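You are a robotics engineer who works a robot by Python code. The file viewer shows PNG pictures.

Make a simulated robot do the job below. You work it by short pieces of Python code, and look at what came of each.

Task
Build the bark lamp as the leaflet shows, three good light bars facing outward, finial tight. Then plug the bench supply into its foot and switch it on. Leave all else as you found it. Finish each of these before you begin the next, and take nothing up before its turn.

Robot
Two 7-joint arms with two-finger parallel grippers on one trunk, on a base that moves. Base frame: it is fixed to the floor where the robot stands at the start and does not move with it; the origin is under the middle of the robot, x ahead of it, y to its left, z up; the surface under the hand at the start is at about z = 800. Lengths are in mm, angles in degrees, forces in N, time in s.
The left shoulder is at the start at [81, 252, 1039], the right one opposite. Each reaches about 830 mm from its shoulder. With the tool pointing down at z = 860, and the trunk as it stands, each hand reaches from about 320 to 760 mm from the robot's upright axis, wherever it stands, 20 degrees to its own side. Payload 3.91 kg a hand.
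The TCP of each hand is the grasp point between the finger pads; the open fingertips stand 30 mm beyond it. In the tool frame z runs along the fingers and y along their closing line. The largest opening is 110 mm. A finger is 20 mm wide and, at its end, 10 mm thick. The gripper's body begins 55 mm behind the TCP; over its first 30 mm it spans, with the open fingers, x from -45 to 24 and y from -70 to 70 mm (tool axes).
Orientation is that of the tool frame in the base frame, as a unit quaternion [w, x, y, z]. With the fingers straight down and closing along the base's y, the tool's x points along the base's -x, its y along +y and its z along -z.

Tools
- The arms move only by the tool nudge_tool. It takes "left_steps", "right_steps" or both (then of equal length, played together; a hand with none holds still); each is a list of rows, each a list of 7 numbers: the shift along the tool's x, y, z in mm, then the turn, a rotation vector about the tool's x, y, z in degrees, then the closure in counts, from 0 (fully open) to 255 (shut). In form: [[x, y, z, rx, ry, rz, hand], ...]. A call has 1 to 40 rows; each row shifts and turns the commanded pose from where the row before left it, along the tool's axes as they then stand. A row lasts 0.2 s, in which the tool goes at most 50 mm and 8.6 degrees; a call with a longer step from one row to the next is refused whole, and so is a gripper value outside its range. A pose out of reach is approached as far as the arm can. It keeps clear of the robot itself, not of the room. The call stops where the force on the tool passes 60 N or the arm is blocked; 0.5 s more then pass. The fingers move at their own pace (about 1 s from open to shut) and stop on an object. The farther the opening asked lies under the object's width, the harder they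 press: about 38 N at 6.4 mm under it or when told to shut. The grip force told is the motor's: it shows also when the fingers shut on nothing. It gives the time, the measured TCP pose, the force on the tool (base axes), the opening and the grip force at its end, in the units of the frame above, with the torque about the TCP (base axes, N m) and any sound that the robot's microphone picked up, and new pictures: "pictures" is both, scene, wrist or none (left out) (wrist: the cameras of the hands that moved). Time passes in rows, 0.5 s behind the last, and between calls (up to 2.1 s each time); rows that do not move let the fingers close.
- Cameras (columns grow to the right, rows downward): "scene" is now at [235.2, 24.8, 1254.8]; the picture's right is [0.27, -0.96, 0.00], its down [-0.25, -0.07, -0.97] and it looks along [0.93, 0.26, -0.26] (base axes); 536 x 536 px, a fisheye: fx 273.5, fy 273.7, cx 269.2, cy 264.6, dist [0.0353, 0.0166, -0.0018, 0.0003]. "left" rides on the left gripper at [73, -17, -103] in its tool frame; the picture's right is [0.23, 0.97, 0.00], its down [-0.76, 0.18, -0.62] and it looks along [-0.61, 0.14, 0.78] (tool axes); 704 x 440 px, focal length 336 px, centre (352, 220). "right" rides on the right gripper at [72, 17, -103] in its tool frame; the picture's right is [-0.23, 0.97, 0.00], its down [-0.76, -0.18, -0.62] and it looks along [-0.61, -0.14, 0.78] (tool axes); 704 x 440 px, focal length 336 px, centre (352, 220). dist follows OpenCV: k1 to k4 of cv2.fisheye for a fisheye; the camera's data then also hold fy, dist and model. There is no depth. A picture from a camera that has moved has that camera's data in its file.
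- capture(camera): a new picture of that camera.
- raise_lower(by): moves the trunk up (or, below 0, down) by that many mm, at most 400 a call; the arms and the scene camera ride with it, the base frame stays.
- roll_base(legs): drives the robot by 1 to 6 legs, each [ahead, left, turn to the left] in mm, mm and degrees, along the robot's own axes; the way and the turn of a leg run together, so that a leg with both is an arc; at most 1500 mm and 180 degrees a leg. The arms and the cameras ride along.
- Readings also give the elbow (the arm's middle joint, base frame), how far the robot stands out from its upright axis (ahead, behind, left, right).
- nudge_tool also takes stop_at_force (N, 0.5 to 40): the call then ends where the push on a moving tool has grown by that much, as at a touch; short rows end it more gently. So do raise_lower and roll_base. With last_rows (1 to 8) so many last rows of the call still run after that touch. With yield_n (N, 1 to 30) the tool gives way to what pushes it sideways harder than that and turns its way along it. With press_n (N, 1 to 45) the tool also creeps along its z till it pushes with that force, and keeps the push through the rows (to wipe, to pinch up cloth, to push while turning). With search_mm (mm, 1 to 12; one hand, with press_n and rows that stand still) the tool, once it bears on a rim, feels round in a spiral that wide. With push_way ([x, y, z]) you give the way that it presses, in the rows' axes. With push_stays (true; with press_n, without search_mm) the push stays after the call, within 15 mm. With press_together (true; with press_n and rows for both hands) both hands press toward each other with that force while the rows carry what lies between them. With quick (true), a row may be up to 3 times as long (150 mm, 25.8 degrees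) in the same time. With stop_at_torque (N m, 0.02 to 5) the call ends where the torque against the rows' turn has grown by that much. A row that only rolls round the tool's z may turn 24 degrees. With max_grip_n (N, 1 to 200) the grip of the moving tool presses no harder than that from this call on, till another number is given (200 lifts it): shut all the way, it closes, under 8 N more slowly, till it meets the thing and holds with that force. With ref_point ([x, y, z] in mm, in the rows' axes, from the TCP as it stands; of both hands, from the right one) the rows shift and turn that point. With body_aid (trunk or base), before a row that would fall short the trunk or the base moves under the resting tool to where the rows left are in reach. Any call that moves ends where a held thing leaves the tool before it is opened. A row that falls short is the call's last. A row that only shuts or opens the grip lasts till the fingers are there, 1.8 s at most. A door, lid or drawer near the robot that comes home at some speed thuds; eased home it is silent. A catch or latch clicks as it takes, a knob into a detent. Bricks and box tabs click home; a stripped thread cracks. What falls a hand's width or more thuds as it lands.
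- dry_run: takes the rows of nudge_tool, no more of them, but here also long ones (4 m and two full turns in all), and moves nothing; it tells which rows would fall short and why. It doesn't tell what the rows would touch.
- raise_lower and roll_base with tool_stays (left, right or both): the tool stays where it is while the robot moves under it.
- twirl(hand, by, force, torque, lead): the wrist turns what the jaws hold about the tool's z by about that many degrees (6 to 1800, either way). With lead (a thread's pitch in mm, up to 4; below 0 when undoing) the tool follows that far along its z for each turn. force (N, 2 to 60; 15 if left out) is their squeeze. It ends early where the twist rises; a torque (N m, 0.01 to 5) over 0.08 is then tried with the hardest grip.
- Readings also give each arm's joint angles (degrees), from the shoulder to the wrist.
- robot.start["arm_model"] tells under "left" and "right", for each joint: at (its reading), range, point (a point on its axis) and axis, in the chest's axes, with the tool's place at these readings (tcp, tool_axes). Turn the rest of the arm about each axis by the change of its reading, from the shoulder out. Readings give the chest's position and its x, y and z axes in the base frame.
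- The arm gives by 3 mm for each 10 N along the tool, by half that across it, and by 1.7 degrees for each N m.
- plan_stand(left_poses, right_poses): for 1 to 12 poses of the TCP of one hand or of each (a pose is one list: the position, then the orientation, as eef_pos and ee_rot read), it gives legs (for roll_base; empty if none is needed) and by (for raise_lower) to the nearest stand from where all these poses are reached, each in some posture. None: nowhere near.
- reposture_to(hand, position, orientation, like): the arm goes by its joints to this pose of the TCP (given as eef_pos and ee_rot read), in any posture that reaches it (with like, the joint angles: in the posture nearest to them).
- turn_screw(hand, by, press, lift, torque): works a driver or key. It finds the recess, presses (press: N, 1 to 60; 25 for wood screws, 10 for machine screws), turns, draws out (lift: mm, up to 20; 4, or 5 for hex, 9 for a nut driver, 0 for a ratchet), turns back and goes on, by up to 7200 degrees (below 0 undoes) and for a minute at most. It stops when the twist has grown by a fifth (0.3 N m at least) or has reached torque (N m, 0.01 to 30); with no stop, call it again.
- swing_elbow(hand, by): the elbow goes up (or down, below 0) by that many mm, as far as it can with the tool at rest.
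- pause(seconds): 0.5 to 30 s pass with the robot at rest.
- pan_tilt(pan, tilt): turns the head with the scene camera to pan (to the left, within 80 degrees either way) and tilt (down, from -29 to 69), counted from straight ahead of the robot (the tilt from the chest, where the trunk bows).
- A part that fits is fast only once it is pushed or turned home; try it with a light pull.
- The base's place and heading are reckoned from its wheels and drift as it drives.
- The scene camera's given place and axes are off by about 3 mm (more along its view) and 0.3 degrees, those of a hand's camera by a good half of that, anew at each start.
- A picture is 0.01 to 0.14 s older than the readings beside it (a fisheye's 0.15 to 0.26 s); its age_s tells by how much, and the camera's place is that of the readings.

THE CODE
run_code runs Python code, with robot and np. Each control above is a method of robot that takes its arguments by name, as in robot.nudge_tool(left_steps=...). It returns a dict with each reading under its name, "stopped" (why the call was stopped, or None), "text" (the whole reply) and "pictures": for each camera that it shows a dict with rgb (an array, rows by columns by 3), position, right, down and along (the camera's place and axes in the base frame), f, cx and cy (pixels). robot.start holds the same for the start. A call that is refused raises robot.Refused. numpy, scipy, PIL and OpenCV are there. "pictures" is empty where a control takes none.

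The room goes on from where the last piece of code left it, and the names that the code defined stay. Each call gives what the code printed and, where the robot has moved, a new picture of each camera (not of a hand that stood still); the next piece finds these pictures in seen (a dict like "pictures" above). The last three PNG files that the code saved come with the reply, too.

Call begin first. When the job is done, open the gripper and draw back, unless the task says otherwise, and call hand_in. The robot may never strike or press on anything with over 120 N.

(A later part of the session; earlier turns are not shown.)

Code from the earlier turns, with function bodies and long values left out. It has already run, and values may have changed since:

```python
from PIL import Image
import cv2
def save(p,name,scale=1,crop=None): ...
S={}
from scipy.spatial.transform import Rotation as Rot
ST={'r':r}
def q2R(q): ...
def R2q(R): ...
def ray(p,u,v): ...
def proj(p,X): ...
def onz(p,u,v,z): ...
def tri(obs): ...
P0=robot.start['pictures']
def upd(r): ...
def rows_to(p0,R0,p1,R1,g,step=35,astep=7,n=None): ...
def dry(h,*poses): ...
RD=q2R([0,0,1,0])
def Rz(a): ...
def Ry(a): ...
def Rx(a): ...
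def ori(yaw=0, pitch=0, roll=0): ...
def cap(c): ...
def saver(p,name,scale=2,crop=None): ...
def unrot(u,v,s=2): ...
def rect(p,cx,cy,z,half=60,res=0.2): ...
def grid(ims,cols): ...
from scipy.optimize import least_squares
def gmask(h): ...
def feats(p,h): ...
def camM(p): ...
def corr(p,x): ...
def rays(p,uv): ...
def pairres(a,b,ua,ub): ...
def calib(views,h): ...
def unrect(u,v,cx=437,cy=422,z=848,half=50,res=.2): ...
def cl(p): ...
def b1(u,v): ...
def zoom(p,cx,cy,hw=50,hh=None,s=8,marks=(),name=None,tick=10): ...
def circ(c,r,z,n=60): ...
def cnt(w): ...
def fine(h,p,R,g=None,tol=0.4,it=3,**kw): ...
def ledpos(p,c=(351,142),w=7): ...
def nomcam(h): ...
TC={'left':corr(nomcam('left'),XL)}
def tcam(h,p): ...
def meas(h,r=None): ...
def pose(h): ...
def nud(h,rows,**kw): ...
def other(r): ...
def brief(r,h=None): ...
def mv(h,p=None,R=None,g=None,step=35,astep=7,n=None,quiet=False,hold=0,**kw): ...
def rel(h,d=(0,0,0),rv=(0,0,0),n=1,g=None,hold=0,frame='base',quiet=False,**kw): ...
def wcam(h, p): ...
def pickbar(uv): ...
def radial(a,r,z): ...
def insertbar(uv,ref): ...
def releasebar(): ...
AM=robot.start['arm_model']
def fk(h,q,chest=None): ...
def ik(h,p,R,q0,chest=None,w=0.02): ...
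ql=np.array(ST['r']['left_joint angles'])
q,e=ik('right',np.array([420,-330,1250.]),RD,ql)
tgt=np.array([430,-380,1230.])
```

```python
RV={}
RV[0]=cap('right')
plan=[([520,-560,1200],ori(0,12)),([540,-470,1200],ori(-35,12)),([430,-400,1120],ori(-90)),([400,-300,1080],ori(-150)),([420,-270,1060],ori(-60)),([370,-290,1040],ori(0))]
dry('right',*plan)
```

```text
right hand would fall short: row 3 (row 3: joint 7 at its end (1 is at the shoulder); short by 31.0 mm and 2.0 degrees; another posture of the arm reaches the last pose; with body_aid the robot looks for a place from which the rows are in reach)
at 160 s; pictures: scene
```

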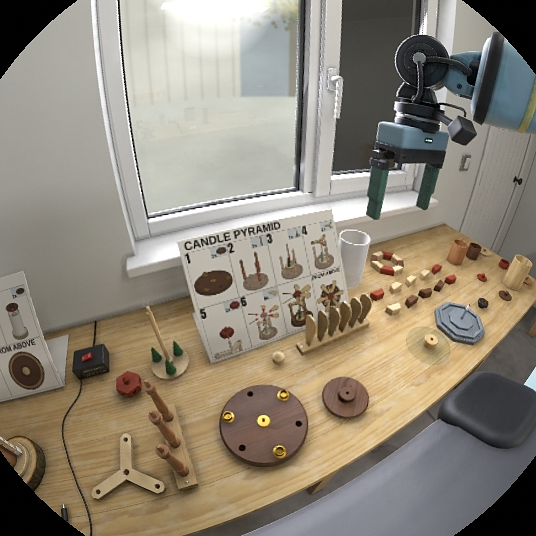

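```python
plan=[([520,-560,1200],ori(-15,14)),([560,-470,1200],ori(-40,12)),([430,-400,1120],ori(-90)),([400,-300,1080],ori(-150)),([420,-270,1060],ori(-60)),([370,-290,1040],ori(0))]
r=dry('right',*plan)
if 'every row' in r['text']:
    for i,(p,R) in enumerate(plan):
        mv('right',p,R,hold=1); RV[i+1]=cap('right')
    Image.fromarray(grid([RV[i]['rgb'] for i in range(1,7)],2)).save('a.png')
    XR=calib(list(RV.values())+[P0['right']],'right')
```

```text
every row is in reach
right t 161.7 pos [518.9, -559.1, 1200.2] x [-0.935, 0.254, -0.248] z [0.24, -0.06, -0.969] F [0.8, -0.3, 0.2] T [0.03, 0.0, 0.01] w 110.0 gf 0.1
right t 163.3 pos [558.9, -469.1, 1197.8] x [-0.748, 0.631, -0.206] z [0.16, -0.13, -0.978] F [-0.2, 0.3, -0.6] T [0.0, 0.02, 0.01] w 110.0 gf 0.1
right t 165.3 pos [431.5, -400.5, 1119.0] x [0.0, 1.0, -0.006] z [0.0, -0.006, -1.0] F [0.1, -1.2, 0.8] T [-0.01, -0.02, -0.06] w 110.0 gf 0.1
right t 167.6 pos [399.8, -300.6, 1080.2] x [0.868, 0.497, 0.001] z [0.002, -0.001, -1.0] F [-0.2, -0.6, -0.4] T [-0.01, -0.01, 0.0] w 110.0 gf 0.0
right t 170.5 pos [419.9, -271.7, 1060.8] x [-0.502, 0.865, -0.001] z [-0.001, -0.002, -1.0] F [-0.1, 0.3, -0.8] T [-0.01, -0.01, 0.03] w 110.0 gf 0.2
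right t 172.7 pos [369.1, -289.9, 1041.4] x [-1.0, -0.002, -0.004] z [0.004, -0.002, -1.0] F [-0.4, 0.2, 0.3] T [0.01, 0.01, -0.01] w 110.0 gf 0.0
n 1004 pairs 20 med before 0.3887370064775099 after 0.22254287847995224 x [0.319, 2.031, -2.409, 0.017, 0.132, -0.081]
sd [0.219, 0.662, 0.519, 0.037, 0.028, 0.018]
at 173 s; pictures: scene, right, a.png
```

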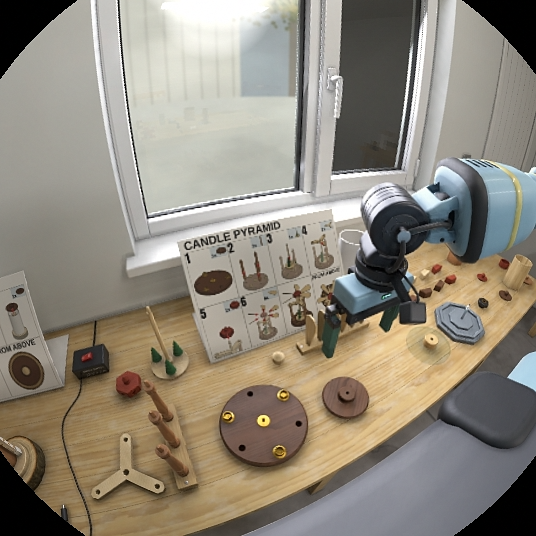

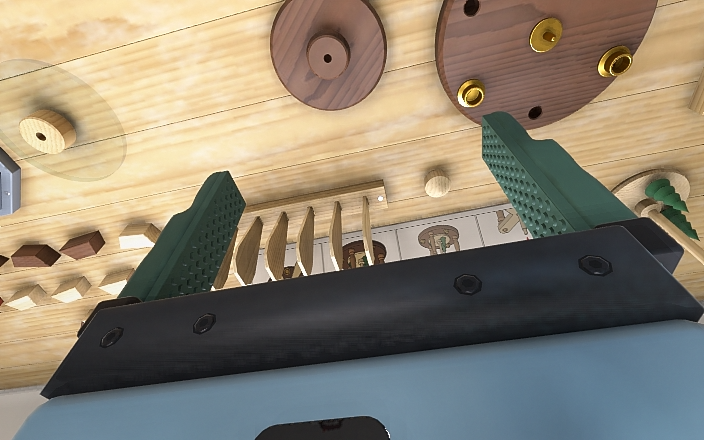

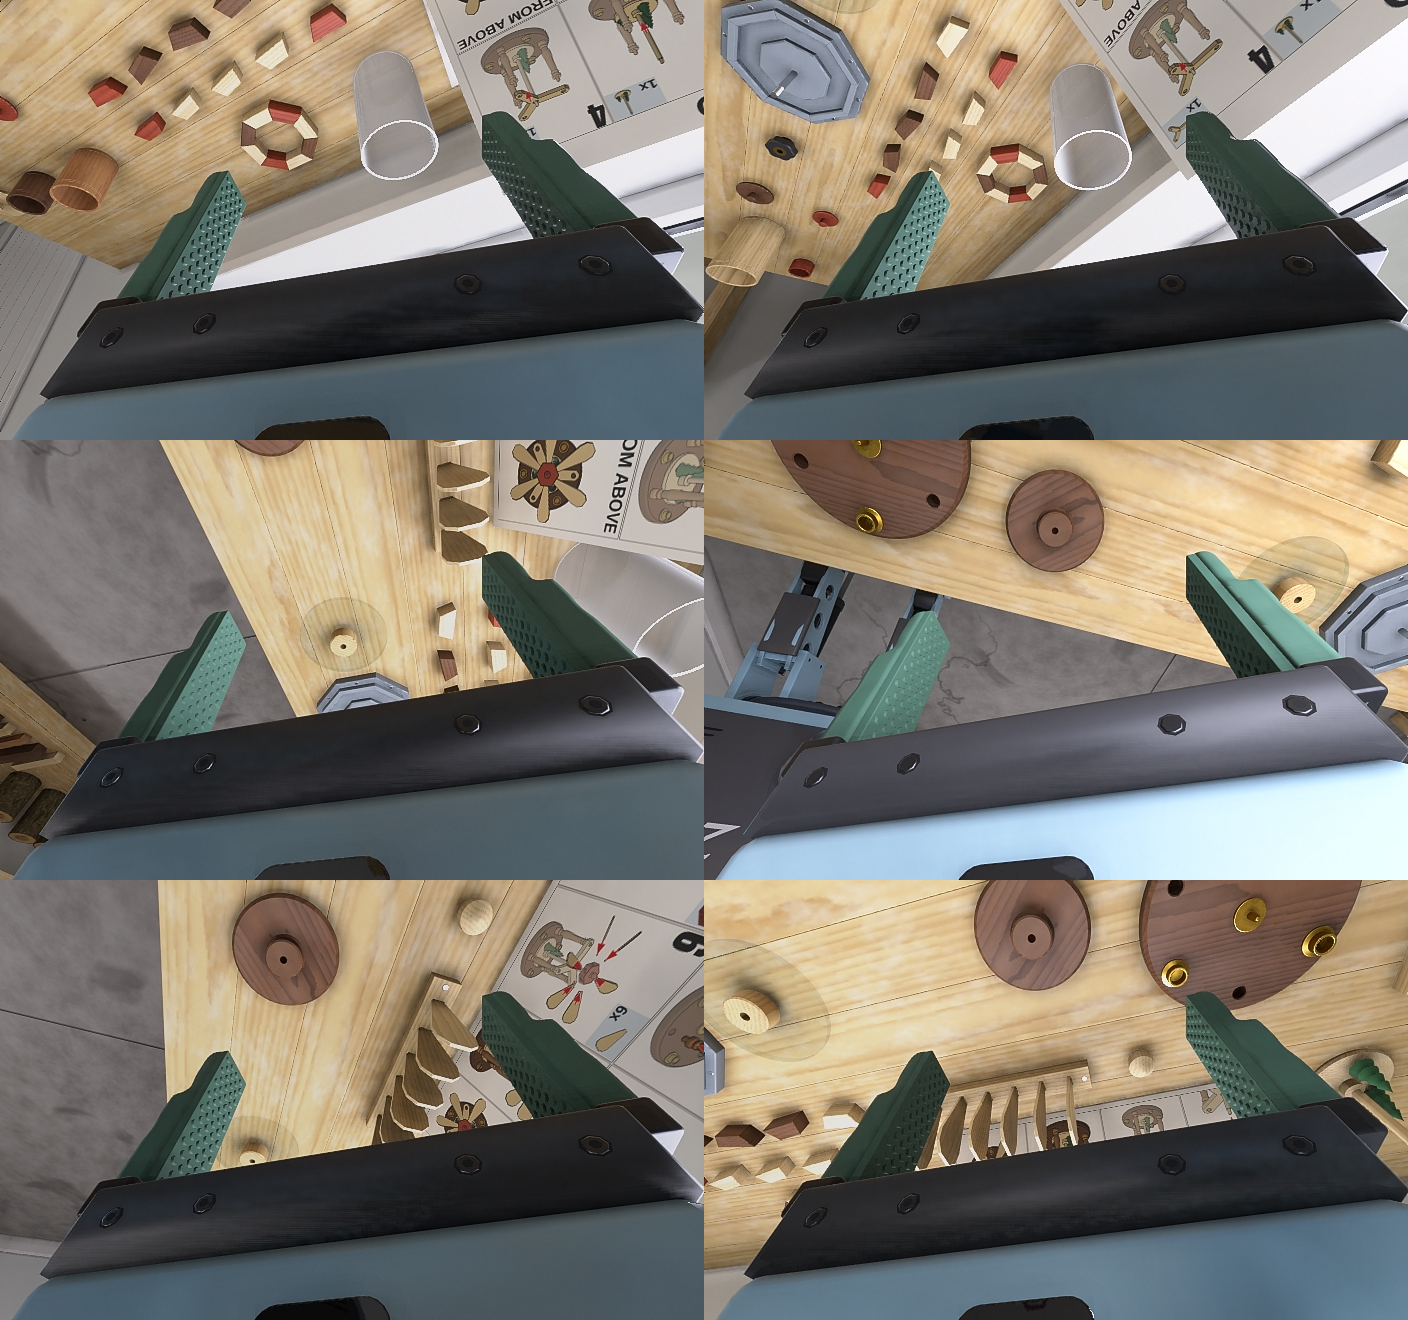

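```python
def cr(p): return corr(p,XR)
TC['right']=corr(nomcam('right'),XR)
for X,uv in [([10,55.1,30],(482.5,116)),([-10,55.1,30],(482.5,157)),([10,-55.1,30],(228,171)),([-10,-55.1,30],(245,205))]:
    print(X,onz(TC['right'],*uv,30),onz(nomcam('right'),*uv,30))
def fitcirc(obs,x0,fixz=None):
    def f(x):
        z=x[3] if fixz is None else fixz
        return np.concatenate([[np.hypot(*(onz(p,u,v,z)[:2]-x[:2]))-x[2] for u,v in uv] for p,uv in obs])
    s=least_squares(f,x0); return s.x,s.fun
print(fitcirc([(cr(RV[1]),[(361,153),(438,146),(403,121),(396,179)]),(cr(RV[2]),[(351,163),(428,156),(393,131),(386,189)]),(cr(RV[0]),[(239,270),(302,268),(273,250)]),(cr(RV[3]),[(635,207),(690,160),(660,233)])],[715,-590,46,980]))
print('lid hole',tri([(cr(RV[6]),327.5,58.5),(cr(RV[5]),283,80),(cr(RV[4]),351,90.5)]))
print('finial',tri([(cr(RV[6]),437,183),(cr(RV[5]),476,38),(cr(RV[0]),470,70)]))
print('leaf TR',tri([(cr(RV[2]),485,179),(S[10],552/2,401/2)]))
print('leaf BR',onz(cr(RV[0]),310,141,800),onz(cr(RV[3]),495,86,800))
print('sill',tri([(cr(RV[0]),2,350),(r['pictures']['scene'] if 'scene' in r['pictures'] else seen['scene'],437,205)]))
```

```text
[10, 55.1, 30] [ 8.17 58.27 30.  ] [ 9.72 56.74 30.  ]
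[-10, 55.1, 30] [-11.38  58.46  30.  ] [-9.39 56.87 30.  ]
[10, -55.1, 30] [  7.98 -56.78  30.  ] [  9.77 -55.7   30.  ]
[-10, -55.1, 30] [-11.95 -57.28  30.  ] [ -9.72 -56.23  30.  ]
(array([ 722.31, -581.41,   48.53,  961.57]), array([-0.14,  1.17, -0.5 , -0.78,  2.05, -1.14, -1.62, -0.18,  3.21,  2.85, -0.45, -0.32, -0.89, -3.24]))
lid hole (array([ 363.33, -310.52,  832.52]), [array([-0.1,  0.5]), array([-0.1, -0.8]), array([0.3, 0.2])])
finial (array([ 527.35, -224.51,  813.41]), [array([-0.7,  1.2]), array([-0.2, -2.1]), array([-0.2, -0.1])])
leaf TR (array([ 742.3 , -481.27, 1072.14]), [array([9.8, 2.4]), array([2.7, 1.6])])
leaf BR [ 588.04 -490.13  800.  ] [ 590.39 -495.12  800.  ]
sill (array([  903.9 , -1356.82,   896.65]), [array([1.7, 0.5]), array([0.6, 0.1])])
at 173 s; pictures: none, as the robot has not moved
```

```python
mv('right',[300,-420,1080],ori(-90),quiet=True)
Rl=Rz(0)@Rx(35)@ori(-90,0,0)
plan=[([170,-520,1000],ori(-180)),([120,-560,950],ori(-270,15))]
dry('right',*plan)
print(robot.plan_stand(left_poses=[[722,-581,960]+R2q(ori(0,20)),[722,-581,1150]+R2q(ori(0,20))])['text'])
print(robot.plan_stand(right_poses=[[722,-581,960]+R2q(ori(-10,20)),[722,-581,1150]+R2q(ori(-10,20))])['text'])
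print(robot.plan_stand(right_poses=[[440,424,990]+R2q(ori(45,20)),[440,424,1200]+R2q(ori(45,20))])['text'])
save(RV[4],'a.png',4,(0,100,300,400))
```

```text
every row is in reach
legs: [[150.0, -675.0, 0.0]]
by: 0.0
legs: [[150.0, 0.0, 0.0], [0.0, 0.0, 15.0]]
by: 0.0
legs: [[75.0, 300.0, 0.0]]
by: 0.0
at 176 s; pictures: scene, right, a.png
```

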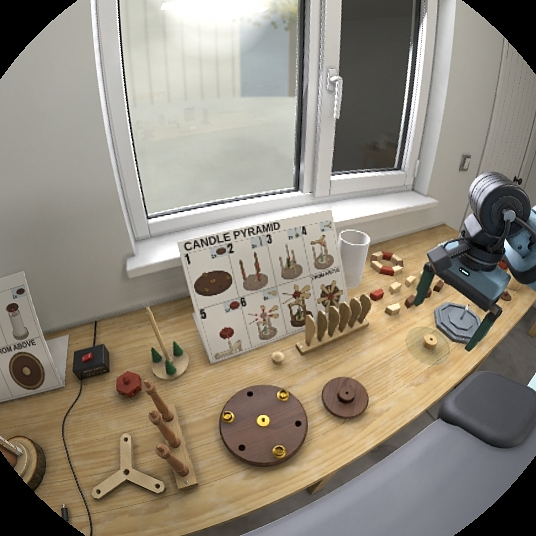

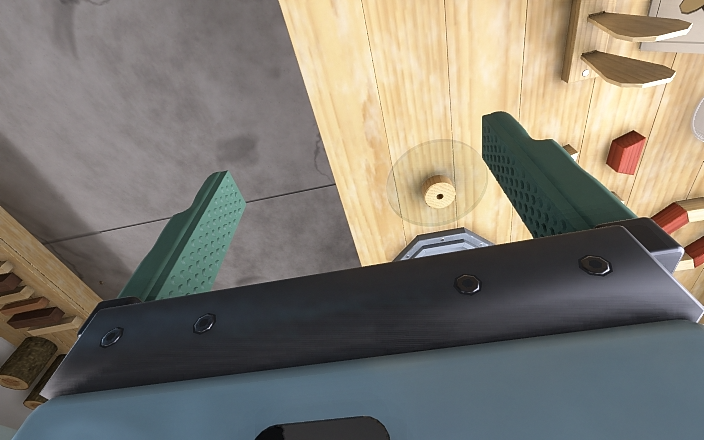

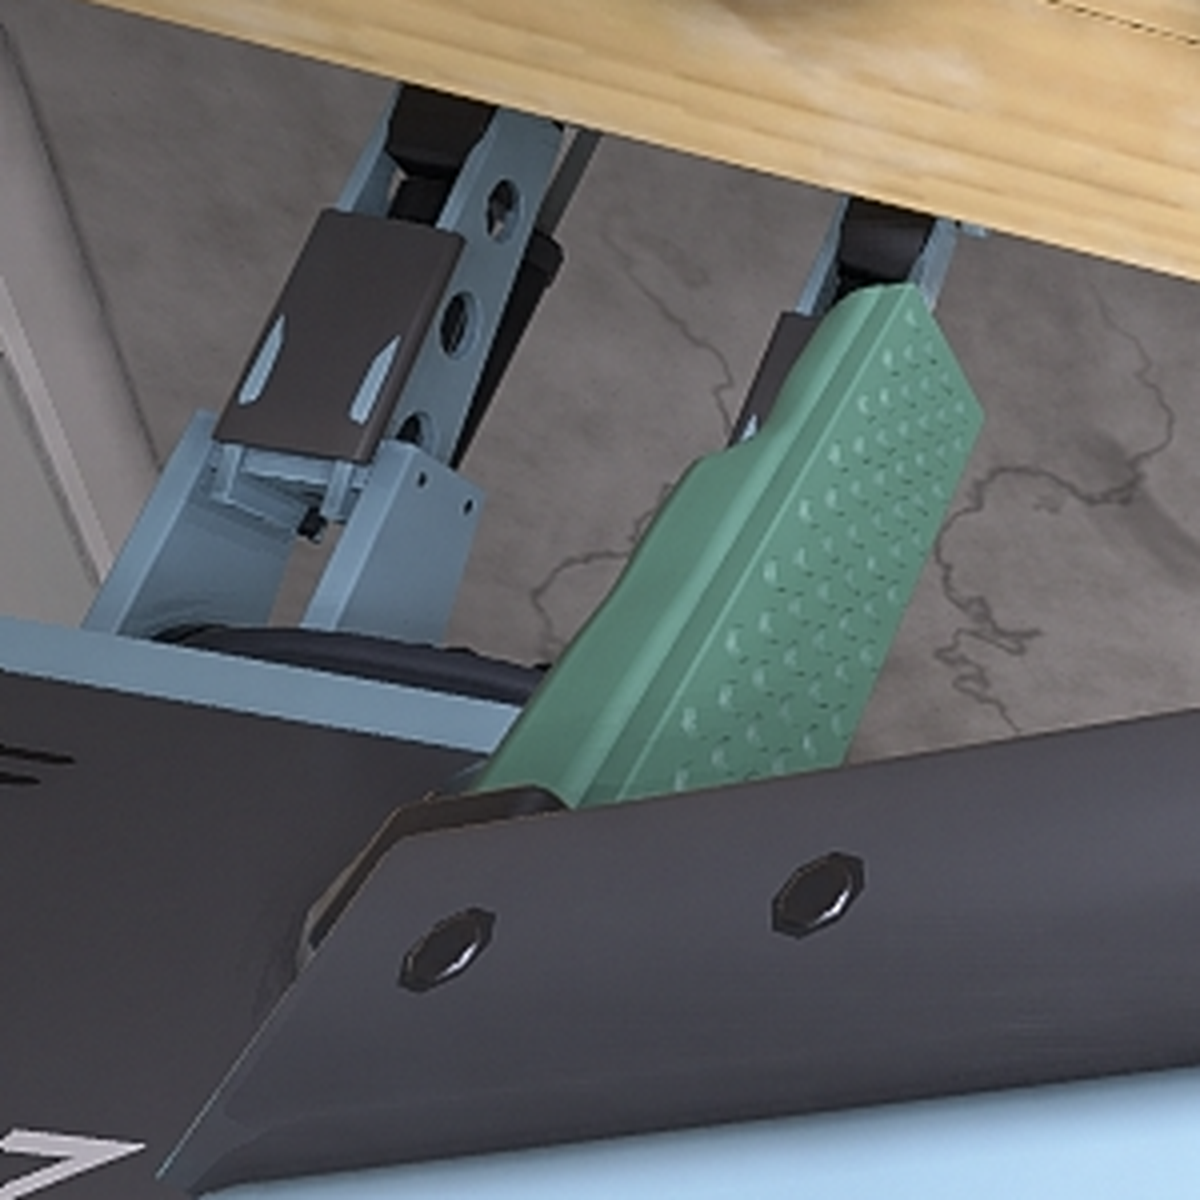

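```python
mv('right',[170,-540,1020],ori(-180),quiet=True)
U0=cap('right')
mv('right',[130,-600,960],ori(-270,0),hold=1)
U1=cap('right')
saver(U0,'a.png',2);saver(U1,'b.png',2)
print(ST['r']['stands out'],ST['r']['right_joint angles'],ST['r']['right_elbow'])
```

```text
right t 181.8 pos [130.6, -601.7, 959.3] x [-0.006, -1.0, -0.006] z [-0.003, 0.006, -1.0] F [-0.6, -0.8, 0.8] T [0.02, 0.01, 0.01] w 110.0 gf 0.1
[449.0, 280.0, 597.0, 702.0] [-46.0, 42.7, 81.7, 123.2, -99.4, 103.2, 76.2] [-152.1, -499.4, 1087.3]
at 182 s; pictures: scene, right, a.png, b.png
```

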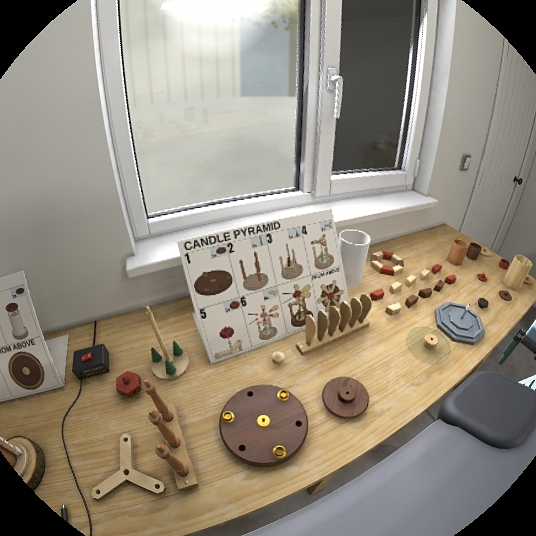

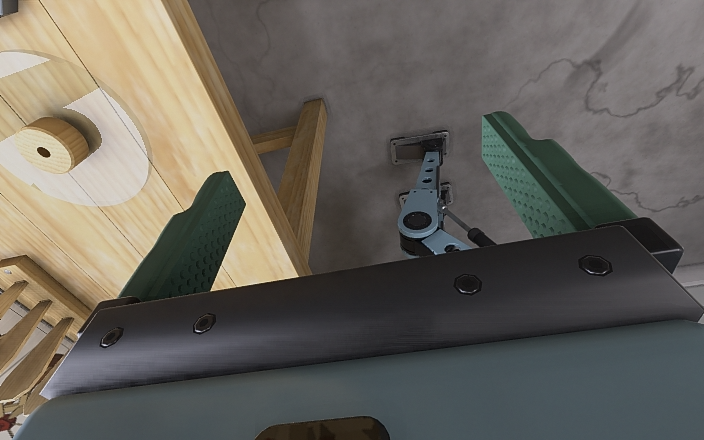

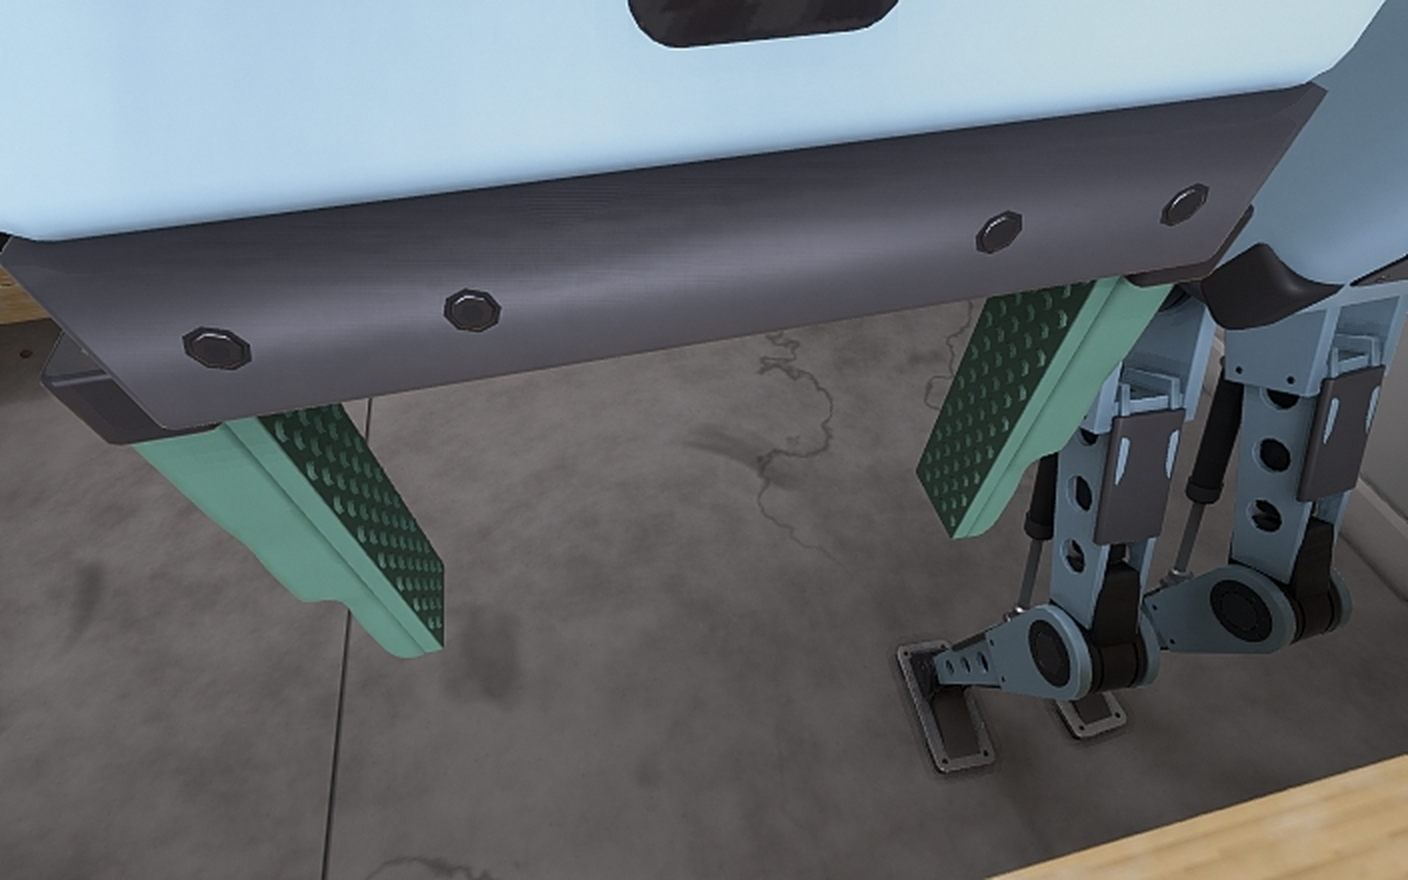

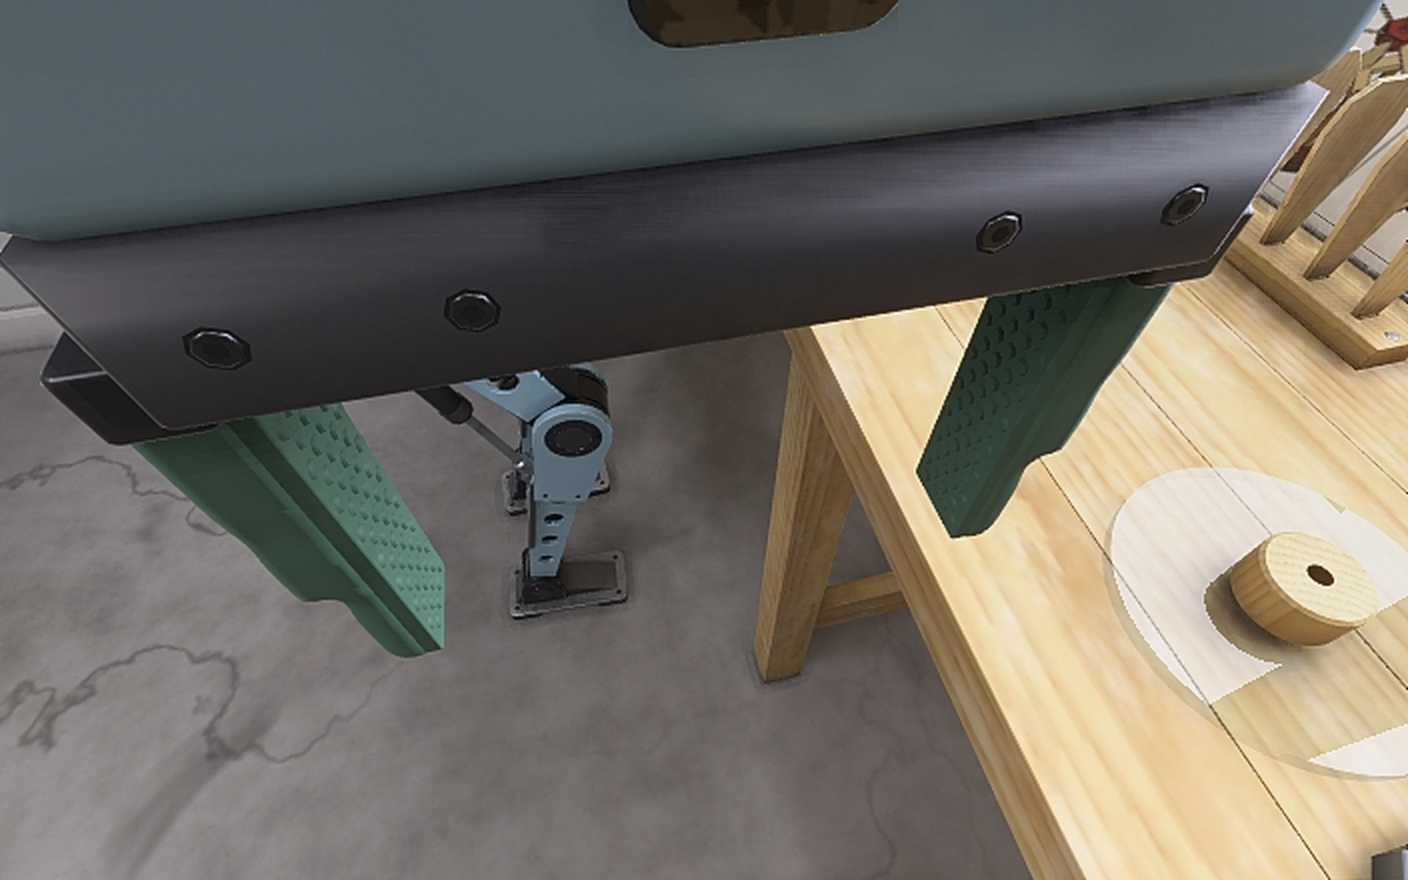

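```python
u=cr(U1)
o,d=ray(u,398,220); print('knee',o+d*(-120-o[1])/d[1],'toe',onz(u,391,140,0),onz(u,391,163,0),'leg',onz(u,325,99,0),onz(u,304,101,0))
plan=[([170,-540,1050],ori(-180)),([300,-450,1180],ori(-90)),([340,-430,1220],ori(-45))]
r=dry('right',*plan)
assert 'every row' in r['text']
for p,R in plan: mv('right',p,R,quiet=True)
print(ST['r']['stands out'],ST['r']['right_joint angles'],ST['r']['right_elbow'])
r=other(robot.roll_base(legs=[[0,-780,0]])); print(r['text'])
```

```text
knee [ 116.59 -120.    390.27] toe [  91.6 -152.5    0. ] [105.59 -64.91   0.  ] leg [ 272.   -338.11    0.  ] [ 338.28 -347.36    0.  ]
right hand would fall short: row 9, 10, 11, 12, 13 (row 9: joint 1, 6 at its end (1 is at the shoulder); short by 27.0 mm and 12.0 degrees; another posture of the arm reaches the last pose; with body_aid the robot looks for a place from which the rows are in reach)
Traceback (most recent call last):
  File "code41", line 6, in <module>
    assert 'every row' in r['text']
           ^^^^^^^^^^^^^^^^^^^^^^^^
AssertionError
at 182 s; pictures: scene
```

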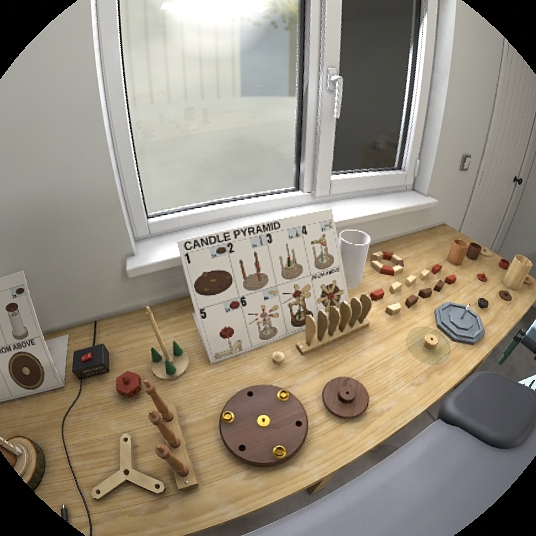

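```python
mv('right',[170,-560,1060],ori(-200),quiet=True)
tgt=np.array([360,-430,1200.]);Rt_=ori(-45)
q,e=ik('right',tgt,Rt_,np.array([7,125,32,100,-50,94,-110.]));print(q,e)
r=other(robot.reposture_to(hand='right',position=tgt.tolist(),orientation=R2q(Rt_),like=[float(x) for x in q])); print(r['text'])
```

```text
[  20.66  112.79   26.05  110.54  -59.91  101.9  -105.43] 0.005651298012391437
t: 187.9
left_eef_pos: [400.8, 424.4, 1229.7]
left_ee_rot: [-0.001, -0.001, 1.0, 0.0]
left_wrist_force: [0.1, 0.0, -0.1]
left_torque: [0.0, -0.03, -0.02]
left_width: 109.8
left_gripper_force: 0.1
left_joint angles: [14.3, 124.3, 27.1, 99.2, 126.2, -98.0, 23.1]
left_elbow: [113.0, 519.5, 1360.3]
right_eef_pos: [359.8, -430.1, 1200.9]
right_ee_rot: [-0.001, 0.384, 0.923, 0.0]
right_wrist_force: [0.2, -0.1, 0.0]
right_torque: [-0.02, 0.0, -0.01]
right_width: 110.0
right_gripper_force: 0.2
right_joint angles: [21.0, 113.2, 26.3, 110.1, -59.6, 102.1, -105.5]
right_elbow: [87.5, -553.9, 1311.2]
trunk travel left (down, up): [-429.0, 85.0]
robot x, y, heading: [-1.1, 1.6, 0.2]
stands out: [449.0, 280.0, 598.0, 630.0]
chest position: [37.2, 0.6, 1177.8]
chest axes: [[0.9171, -0.0001, -0.3986], [0.0, 1.0, -0.0002], [0.3986, 0.0001, 0.9171]]
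head pan, tilt: [-25.0, 34.9]
at 188 s; pictures: scene, right
```

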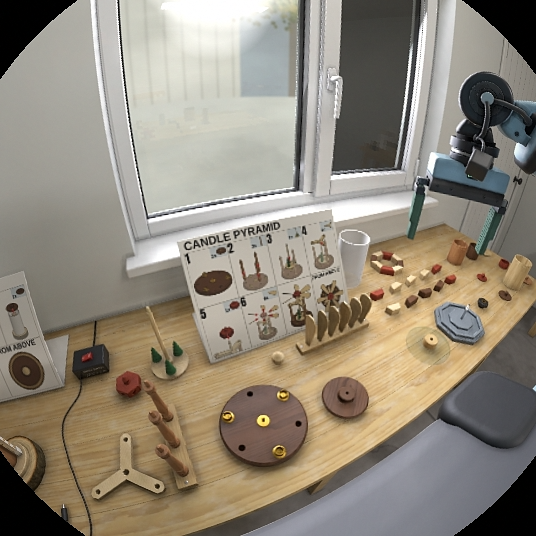

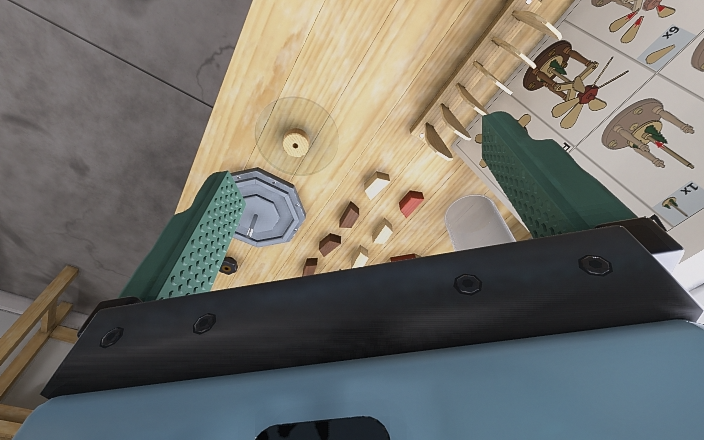

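```python
r=other(robot.roll_base(legs=[[0,-880,0]])); print(r['stopped'],r['robot x, y, heading'])
if not r['stopped']:
    r=other(robot.roll_base(legs=[[90,0,0]])); print(r['text'])
r=upd(robot.pan_tilt(pan=20,tilt=30))
```

```text
stopped in leg 1: the robot was blocked (the scanner: something stands in the base's way); the commanded pose is now the measured one [-3.3, -263.7, -0.1]
at 196 s; pictures: scene, right, left
```

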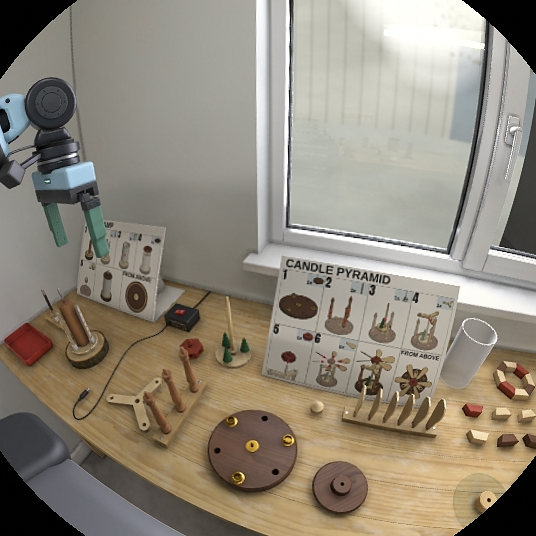

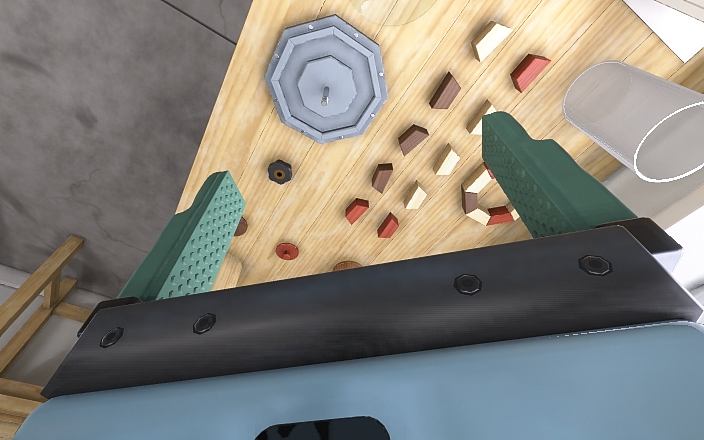

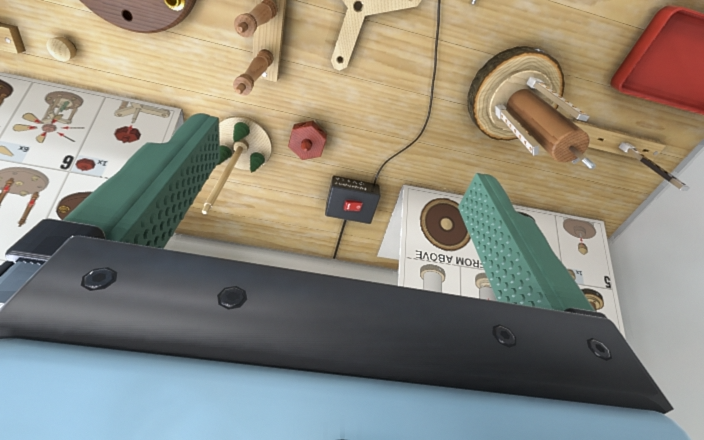

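```python
r=other(robot.roll_base(legs=[[-60,0,0],[0,-610,0]])); print(r['stopped'],r['robot x, y, heading'])
if not r['stopped']:
    r=other(robot.roll_base(legs=[[150,0,0]])); print(r['text'])
```

```text
None [-58.6, -881.3, -0.2]
t: 204.9
left_eef_pos: [491.1, -460.6, 1231.3]
left_ee_rot: [-0.001, -0.001, 1.0, 0.0]
left_wrist_force: [-0.5, 0.3, -0.3]
left_torque: [0.01, -0.01, 0.01]
left_width: 109.8
left_gripper_force: 0.0
left_joint angles: [14.3, 124.3, 27.1, 99.2, 126.2, -98.0, 23.1]
left_elbow: [207.5, -364.5, 1358.3]
right_eef_pos: [446.6, -1315.7, 1200.8]
right_ee_rot: [0.0, 0.387, 0.922, -0.001]
right_wrist_force: [0.1, -0.2, 0.7]
right_torque: [0.01, -0.02, -0.02]
right_width: 110.0
right_gripper_force: 0.0
right_joint angles: [20.9, 113.1, 26.3, 110.1, -59.7, 102.2, -105.4]
right_elbow: [173.7, -1434.5, 1307.0]
trunk travel left (down, up): [-430.0, 85.0]
robot x, y, heading: [90.9, -883.5, 0.0]
stands out: [448.0, 280.0, 598.0, 630.0]
chest position: [124.9, -882.9, 1176.1]
chest axes: [[0.9174, -0.0039, -0.3979], [0.0043, 1.0, 0.0], [0.3979, -0.0017, 0.9174]]
head pan, tilt: [20.0, 30.0]
stops so far: 1
at 205 s; pictures: scene, right, left
```

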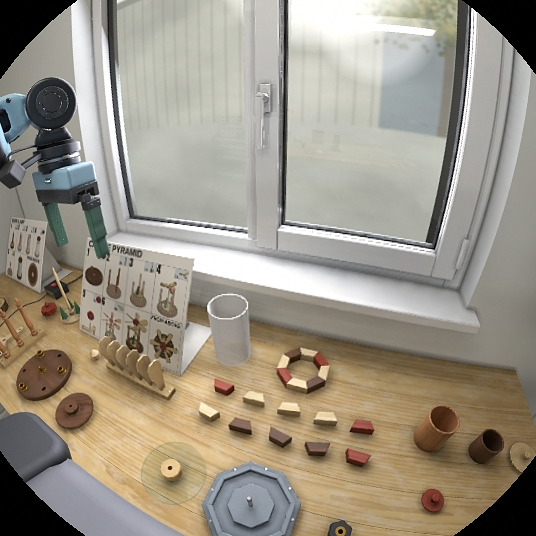

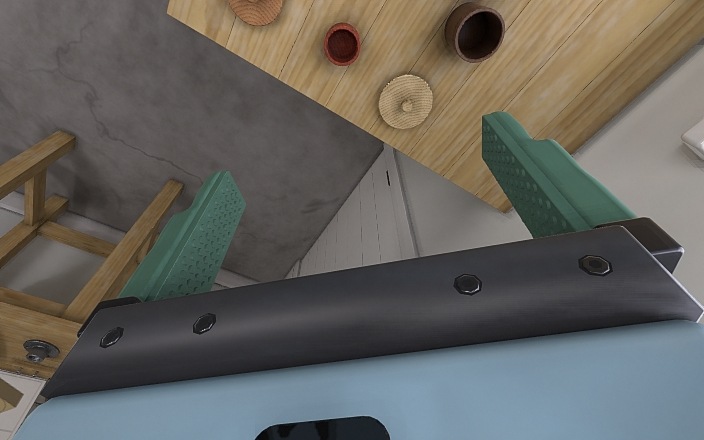

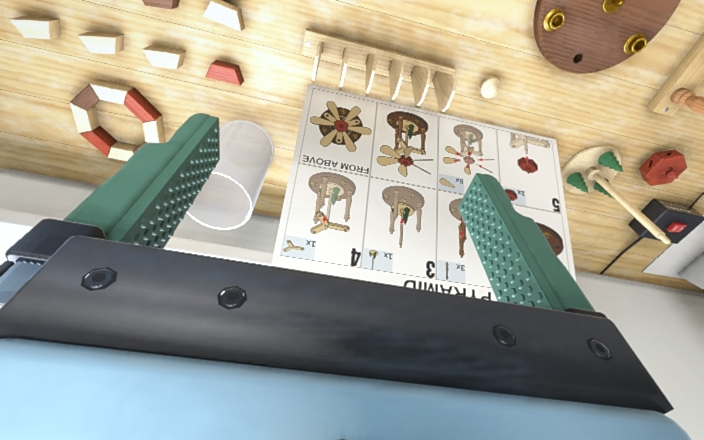

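```python
V0=cap('left')
plan=[([640,-600,1150],RD),([700,-585,1120],RD),([722,-581,1050],RD),([722,-581,950],RD)]
r=dry('left',*plan)
mv('left',[600,-640,1150],RD,hold=1); V1=cap('left')
mv('left',[670,-590,1130],RD,hold=1); V2=cap('left')
print(ST['r']['left_joint angles'],ST['r']['left_elbow'])
Image.fromarray(grid([V1['rgb'],V2['rgb']],1)).resize((1408,1760)).save('a.png')
```

```text
every row is in reach
left t 207.0 pos [600.9, -639.6, 1148.2] x [-1.0, -0.002, 0.002] z [-0.002, -0.0, -1.0] F [-0.3, 0.0, -0.1] T [-0.01, 0.02, -0.02] w 109.8 gf 0.2
  | stops so far: 1
left t 208.2 pos [669.4, -589.3, 1129.1] x [-1.0, 0.0, 0.002] z [-0.002, 0.0, -1.0] F [-0.1, 0.4, 0.3] T [0.01, 0.0, -0.02] w 109.8 gf 0.0
  | stops so far: 1
[-33.9, 143.6, 59.9, 74.0, 117.3, -89.1, 30.6] [391.1, -456.9, 1310.9]
at 208 s; pictures: scene, left, a.png
```

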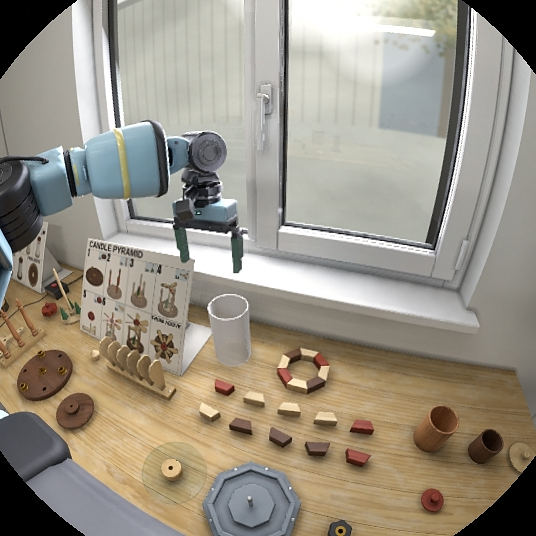

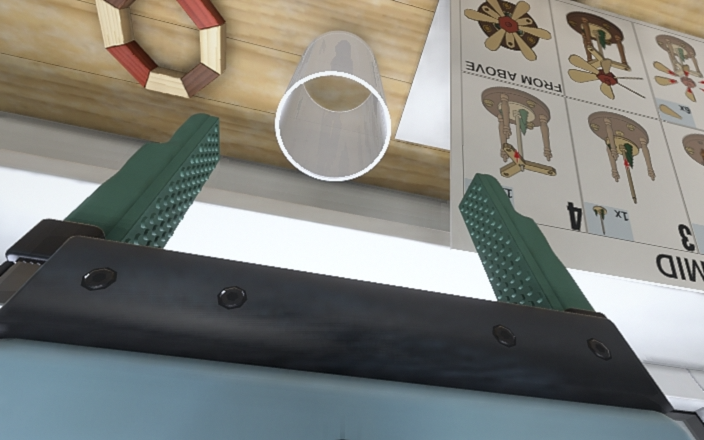

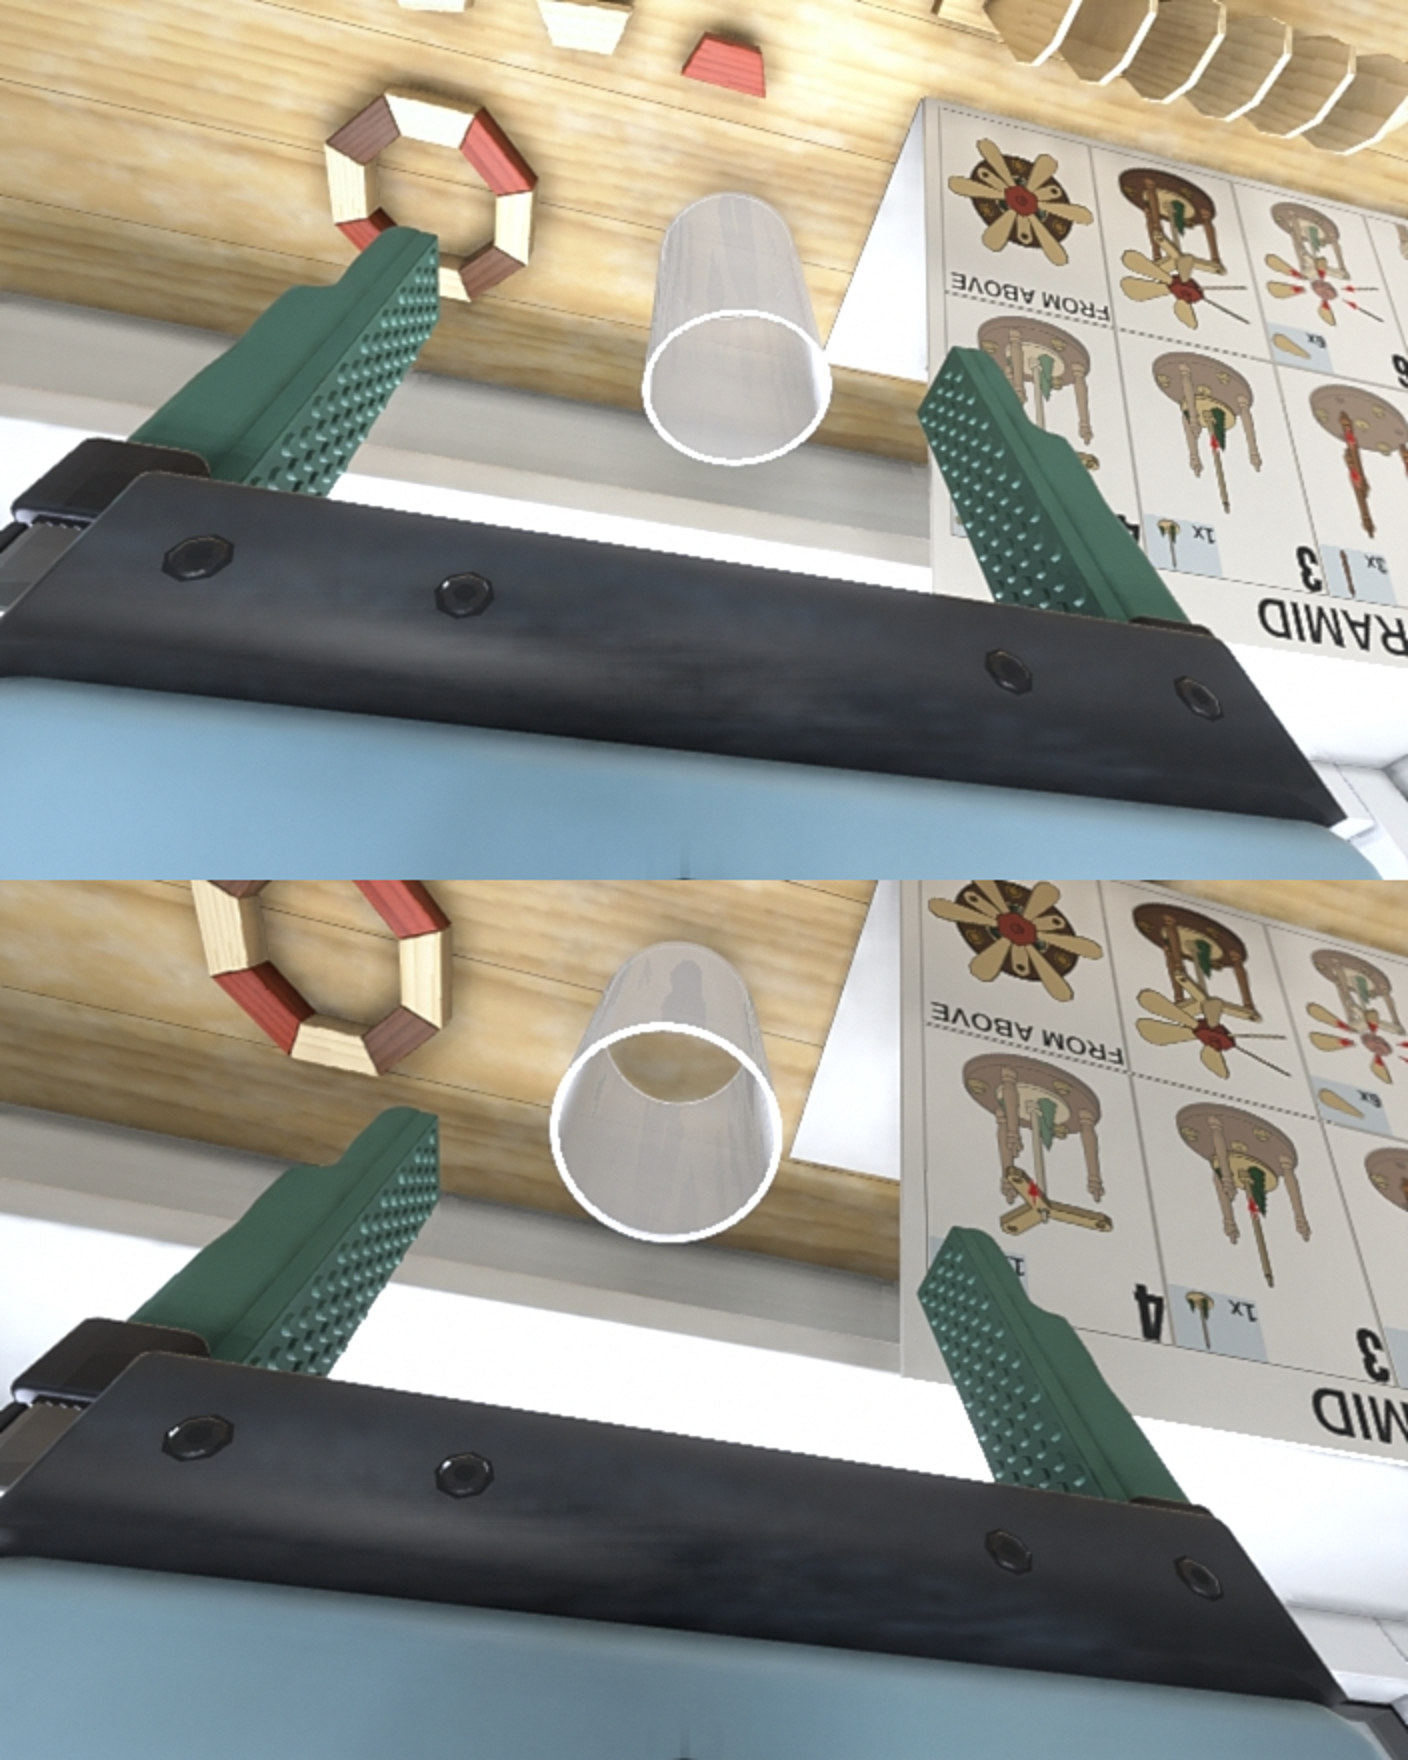

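```python
def rimpts(p,c,r,z,tol=6,thr=238):
    P=proj(p,circ(c,r,z,400)); m=np.zeros((440,704),np.uint8)
    cv2.polylines(m,[np.round(P).astype(np.int32)],True,255,2*tol)
    yy,xx=np.nonzero((m>0)&(p['rgb'].min(2)>thr)&(gmask('left')>0)); return np.c_[xx,yy].astype(float)
def onzs(p,uv,z):
    d=rays(p,np.asarray(uv,float)); o=np.array(p['position']); return o+d*((z-o[2])/d[:,2])[:,None]
x0,_=fitcirc([(cl(V1),[(322,193),(414,193),(372,156),(367,231)]),(cl(V2),[(277,123),(389,128),(332,73),(333,179)])],[722,-590,47,962]);print(x0,_)
obsr=[(cl(V),rimpts(cl(V),x0,x0[2],x0[3],4)) for V in (V0,V1,V2)]
s=least_squares(lambda x:np.concatenate([np.hypot(*(onzs(p,uv,x[3])[:,:2]-x[:2]).T)-x[2] for p,uv in obsr]),x0,loss='soft_l1');print(s.x,np.std(s.fun),[len(u) for p,u in obsr])
TB=s.x
print('leaf corner top',tri([(cl(V2),451,247.5),(cl(V0),273,265)]),'bottom',onz(cl(V1),462,49,800))
print('4',tri([(cl(V2),500,150),(cl(V0),324,221)]))
_=zoom(cl(V2),335,105,80,85,6,marks=[circ(TB,TB[2],TB[3]),circ(TB,TB[2]+1,800)],name='a.png')
```

```text
[ 715.2  -595.1    46.01  968.39] [ 0.77  0.28 -0.36  0.   -0.33  0.17 -0.12 -0.42]
[ 716.23 -595.06   46.21  965.49] 1.2122347335210557 [191, 854, 1252]
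leaf corner top (array([ 741.08, -501.37, 1048.23]), [array([ -1.5, -10.9]), array([0.5, 6.4])]) bottom [ 590.16 -501.49  800.  ]
4 (array([ 703.23, -450.96,  974.23]), [array([2.2, 5.6]), array([-1.4, -3.5])])
at 208 s; pictures: a.png
```

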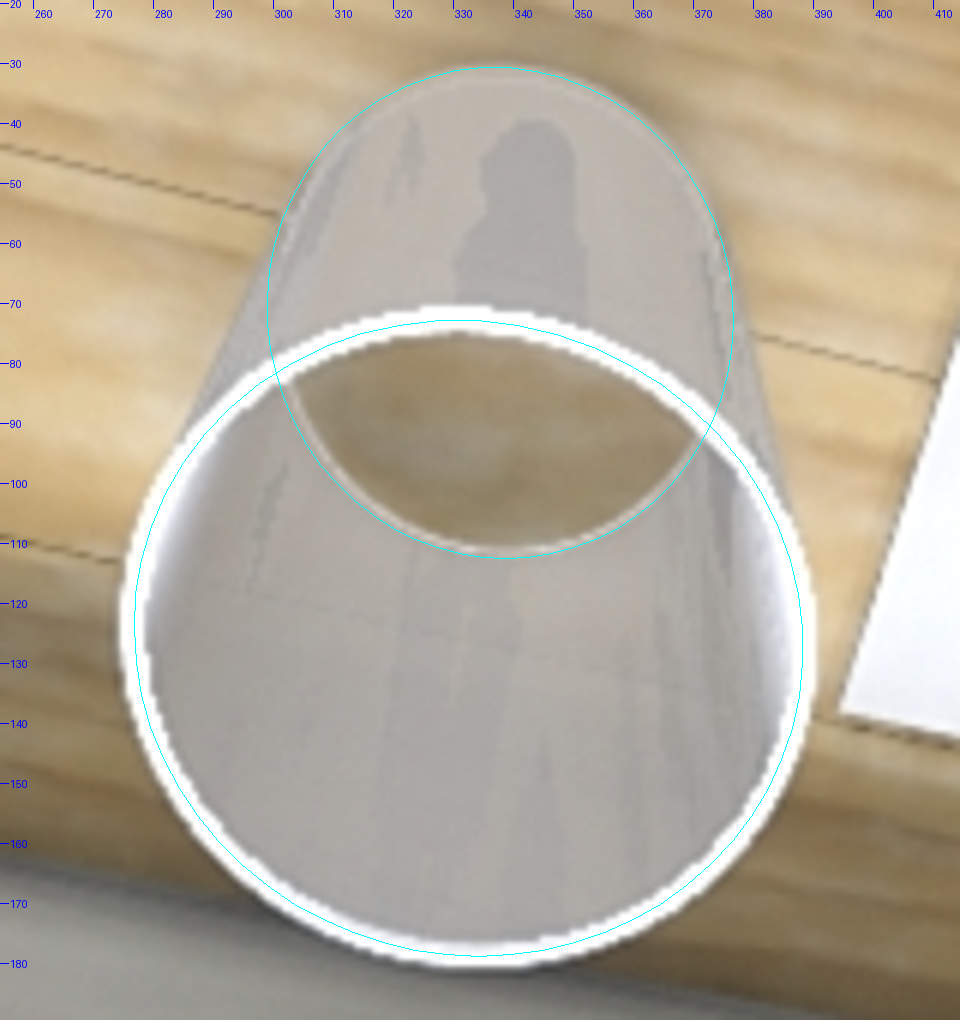

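```python
mv('left',[716,-597,1100],RD,step=20,quiet=True)
r=mv('left',[716.2,-595.3,1005],RD,step=12,hold=1,stop_at_force=6)
V3=cap('left'); 
pt=tcam('left',V3); zt=pose('left')[0][2]-965.5
uv=rimpts(pt,[0,0],46.2,zt,6)
s=least_squares(lambda x:np.hypot(*(onzs(pt,uv,x[2])[:,:2]-x[:2]).T)-46.2,[0,0,zt],loss='soft_l1');print(s.x,zt,len(uv))
_=zoom(pt,350,150,200,145,3,marks=[circ(s.x,46.2,s.x[2])],name='a.png',tick=20)
```

```text
left t 214.4 pos [714.7, -595.0, 1001.1] x [-1.0, 0.0, 0.0] z [0.0, 0.002, -1.0] F [-0.8, -0.8, 0.2] T [0.01, -0.04, 0.0] w 109.8 gf 0.2
  | stops so far: 1
[-0.73  0.35 35.04] 35.60000000000002 4799
at 214 s; pictures: scene, left, a.png
```

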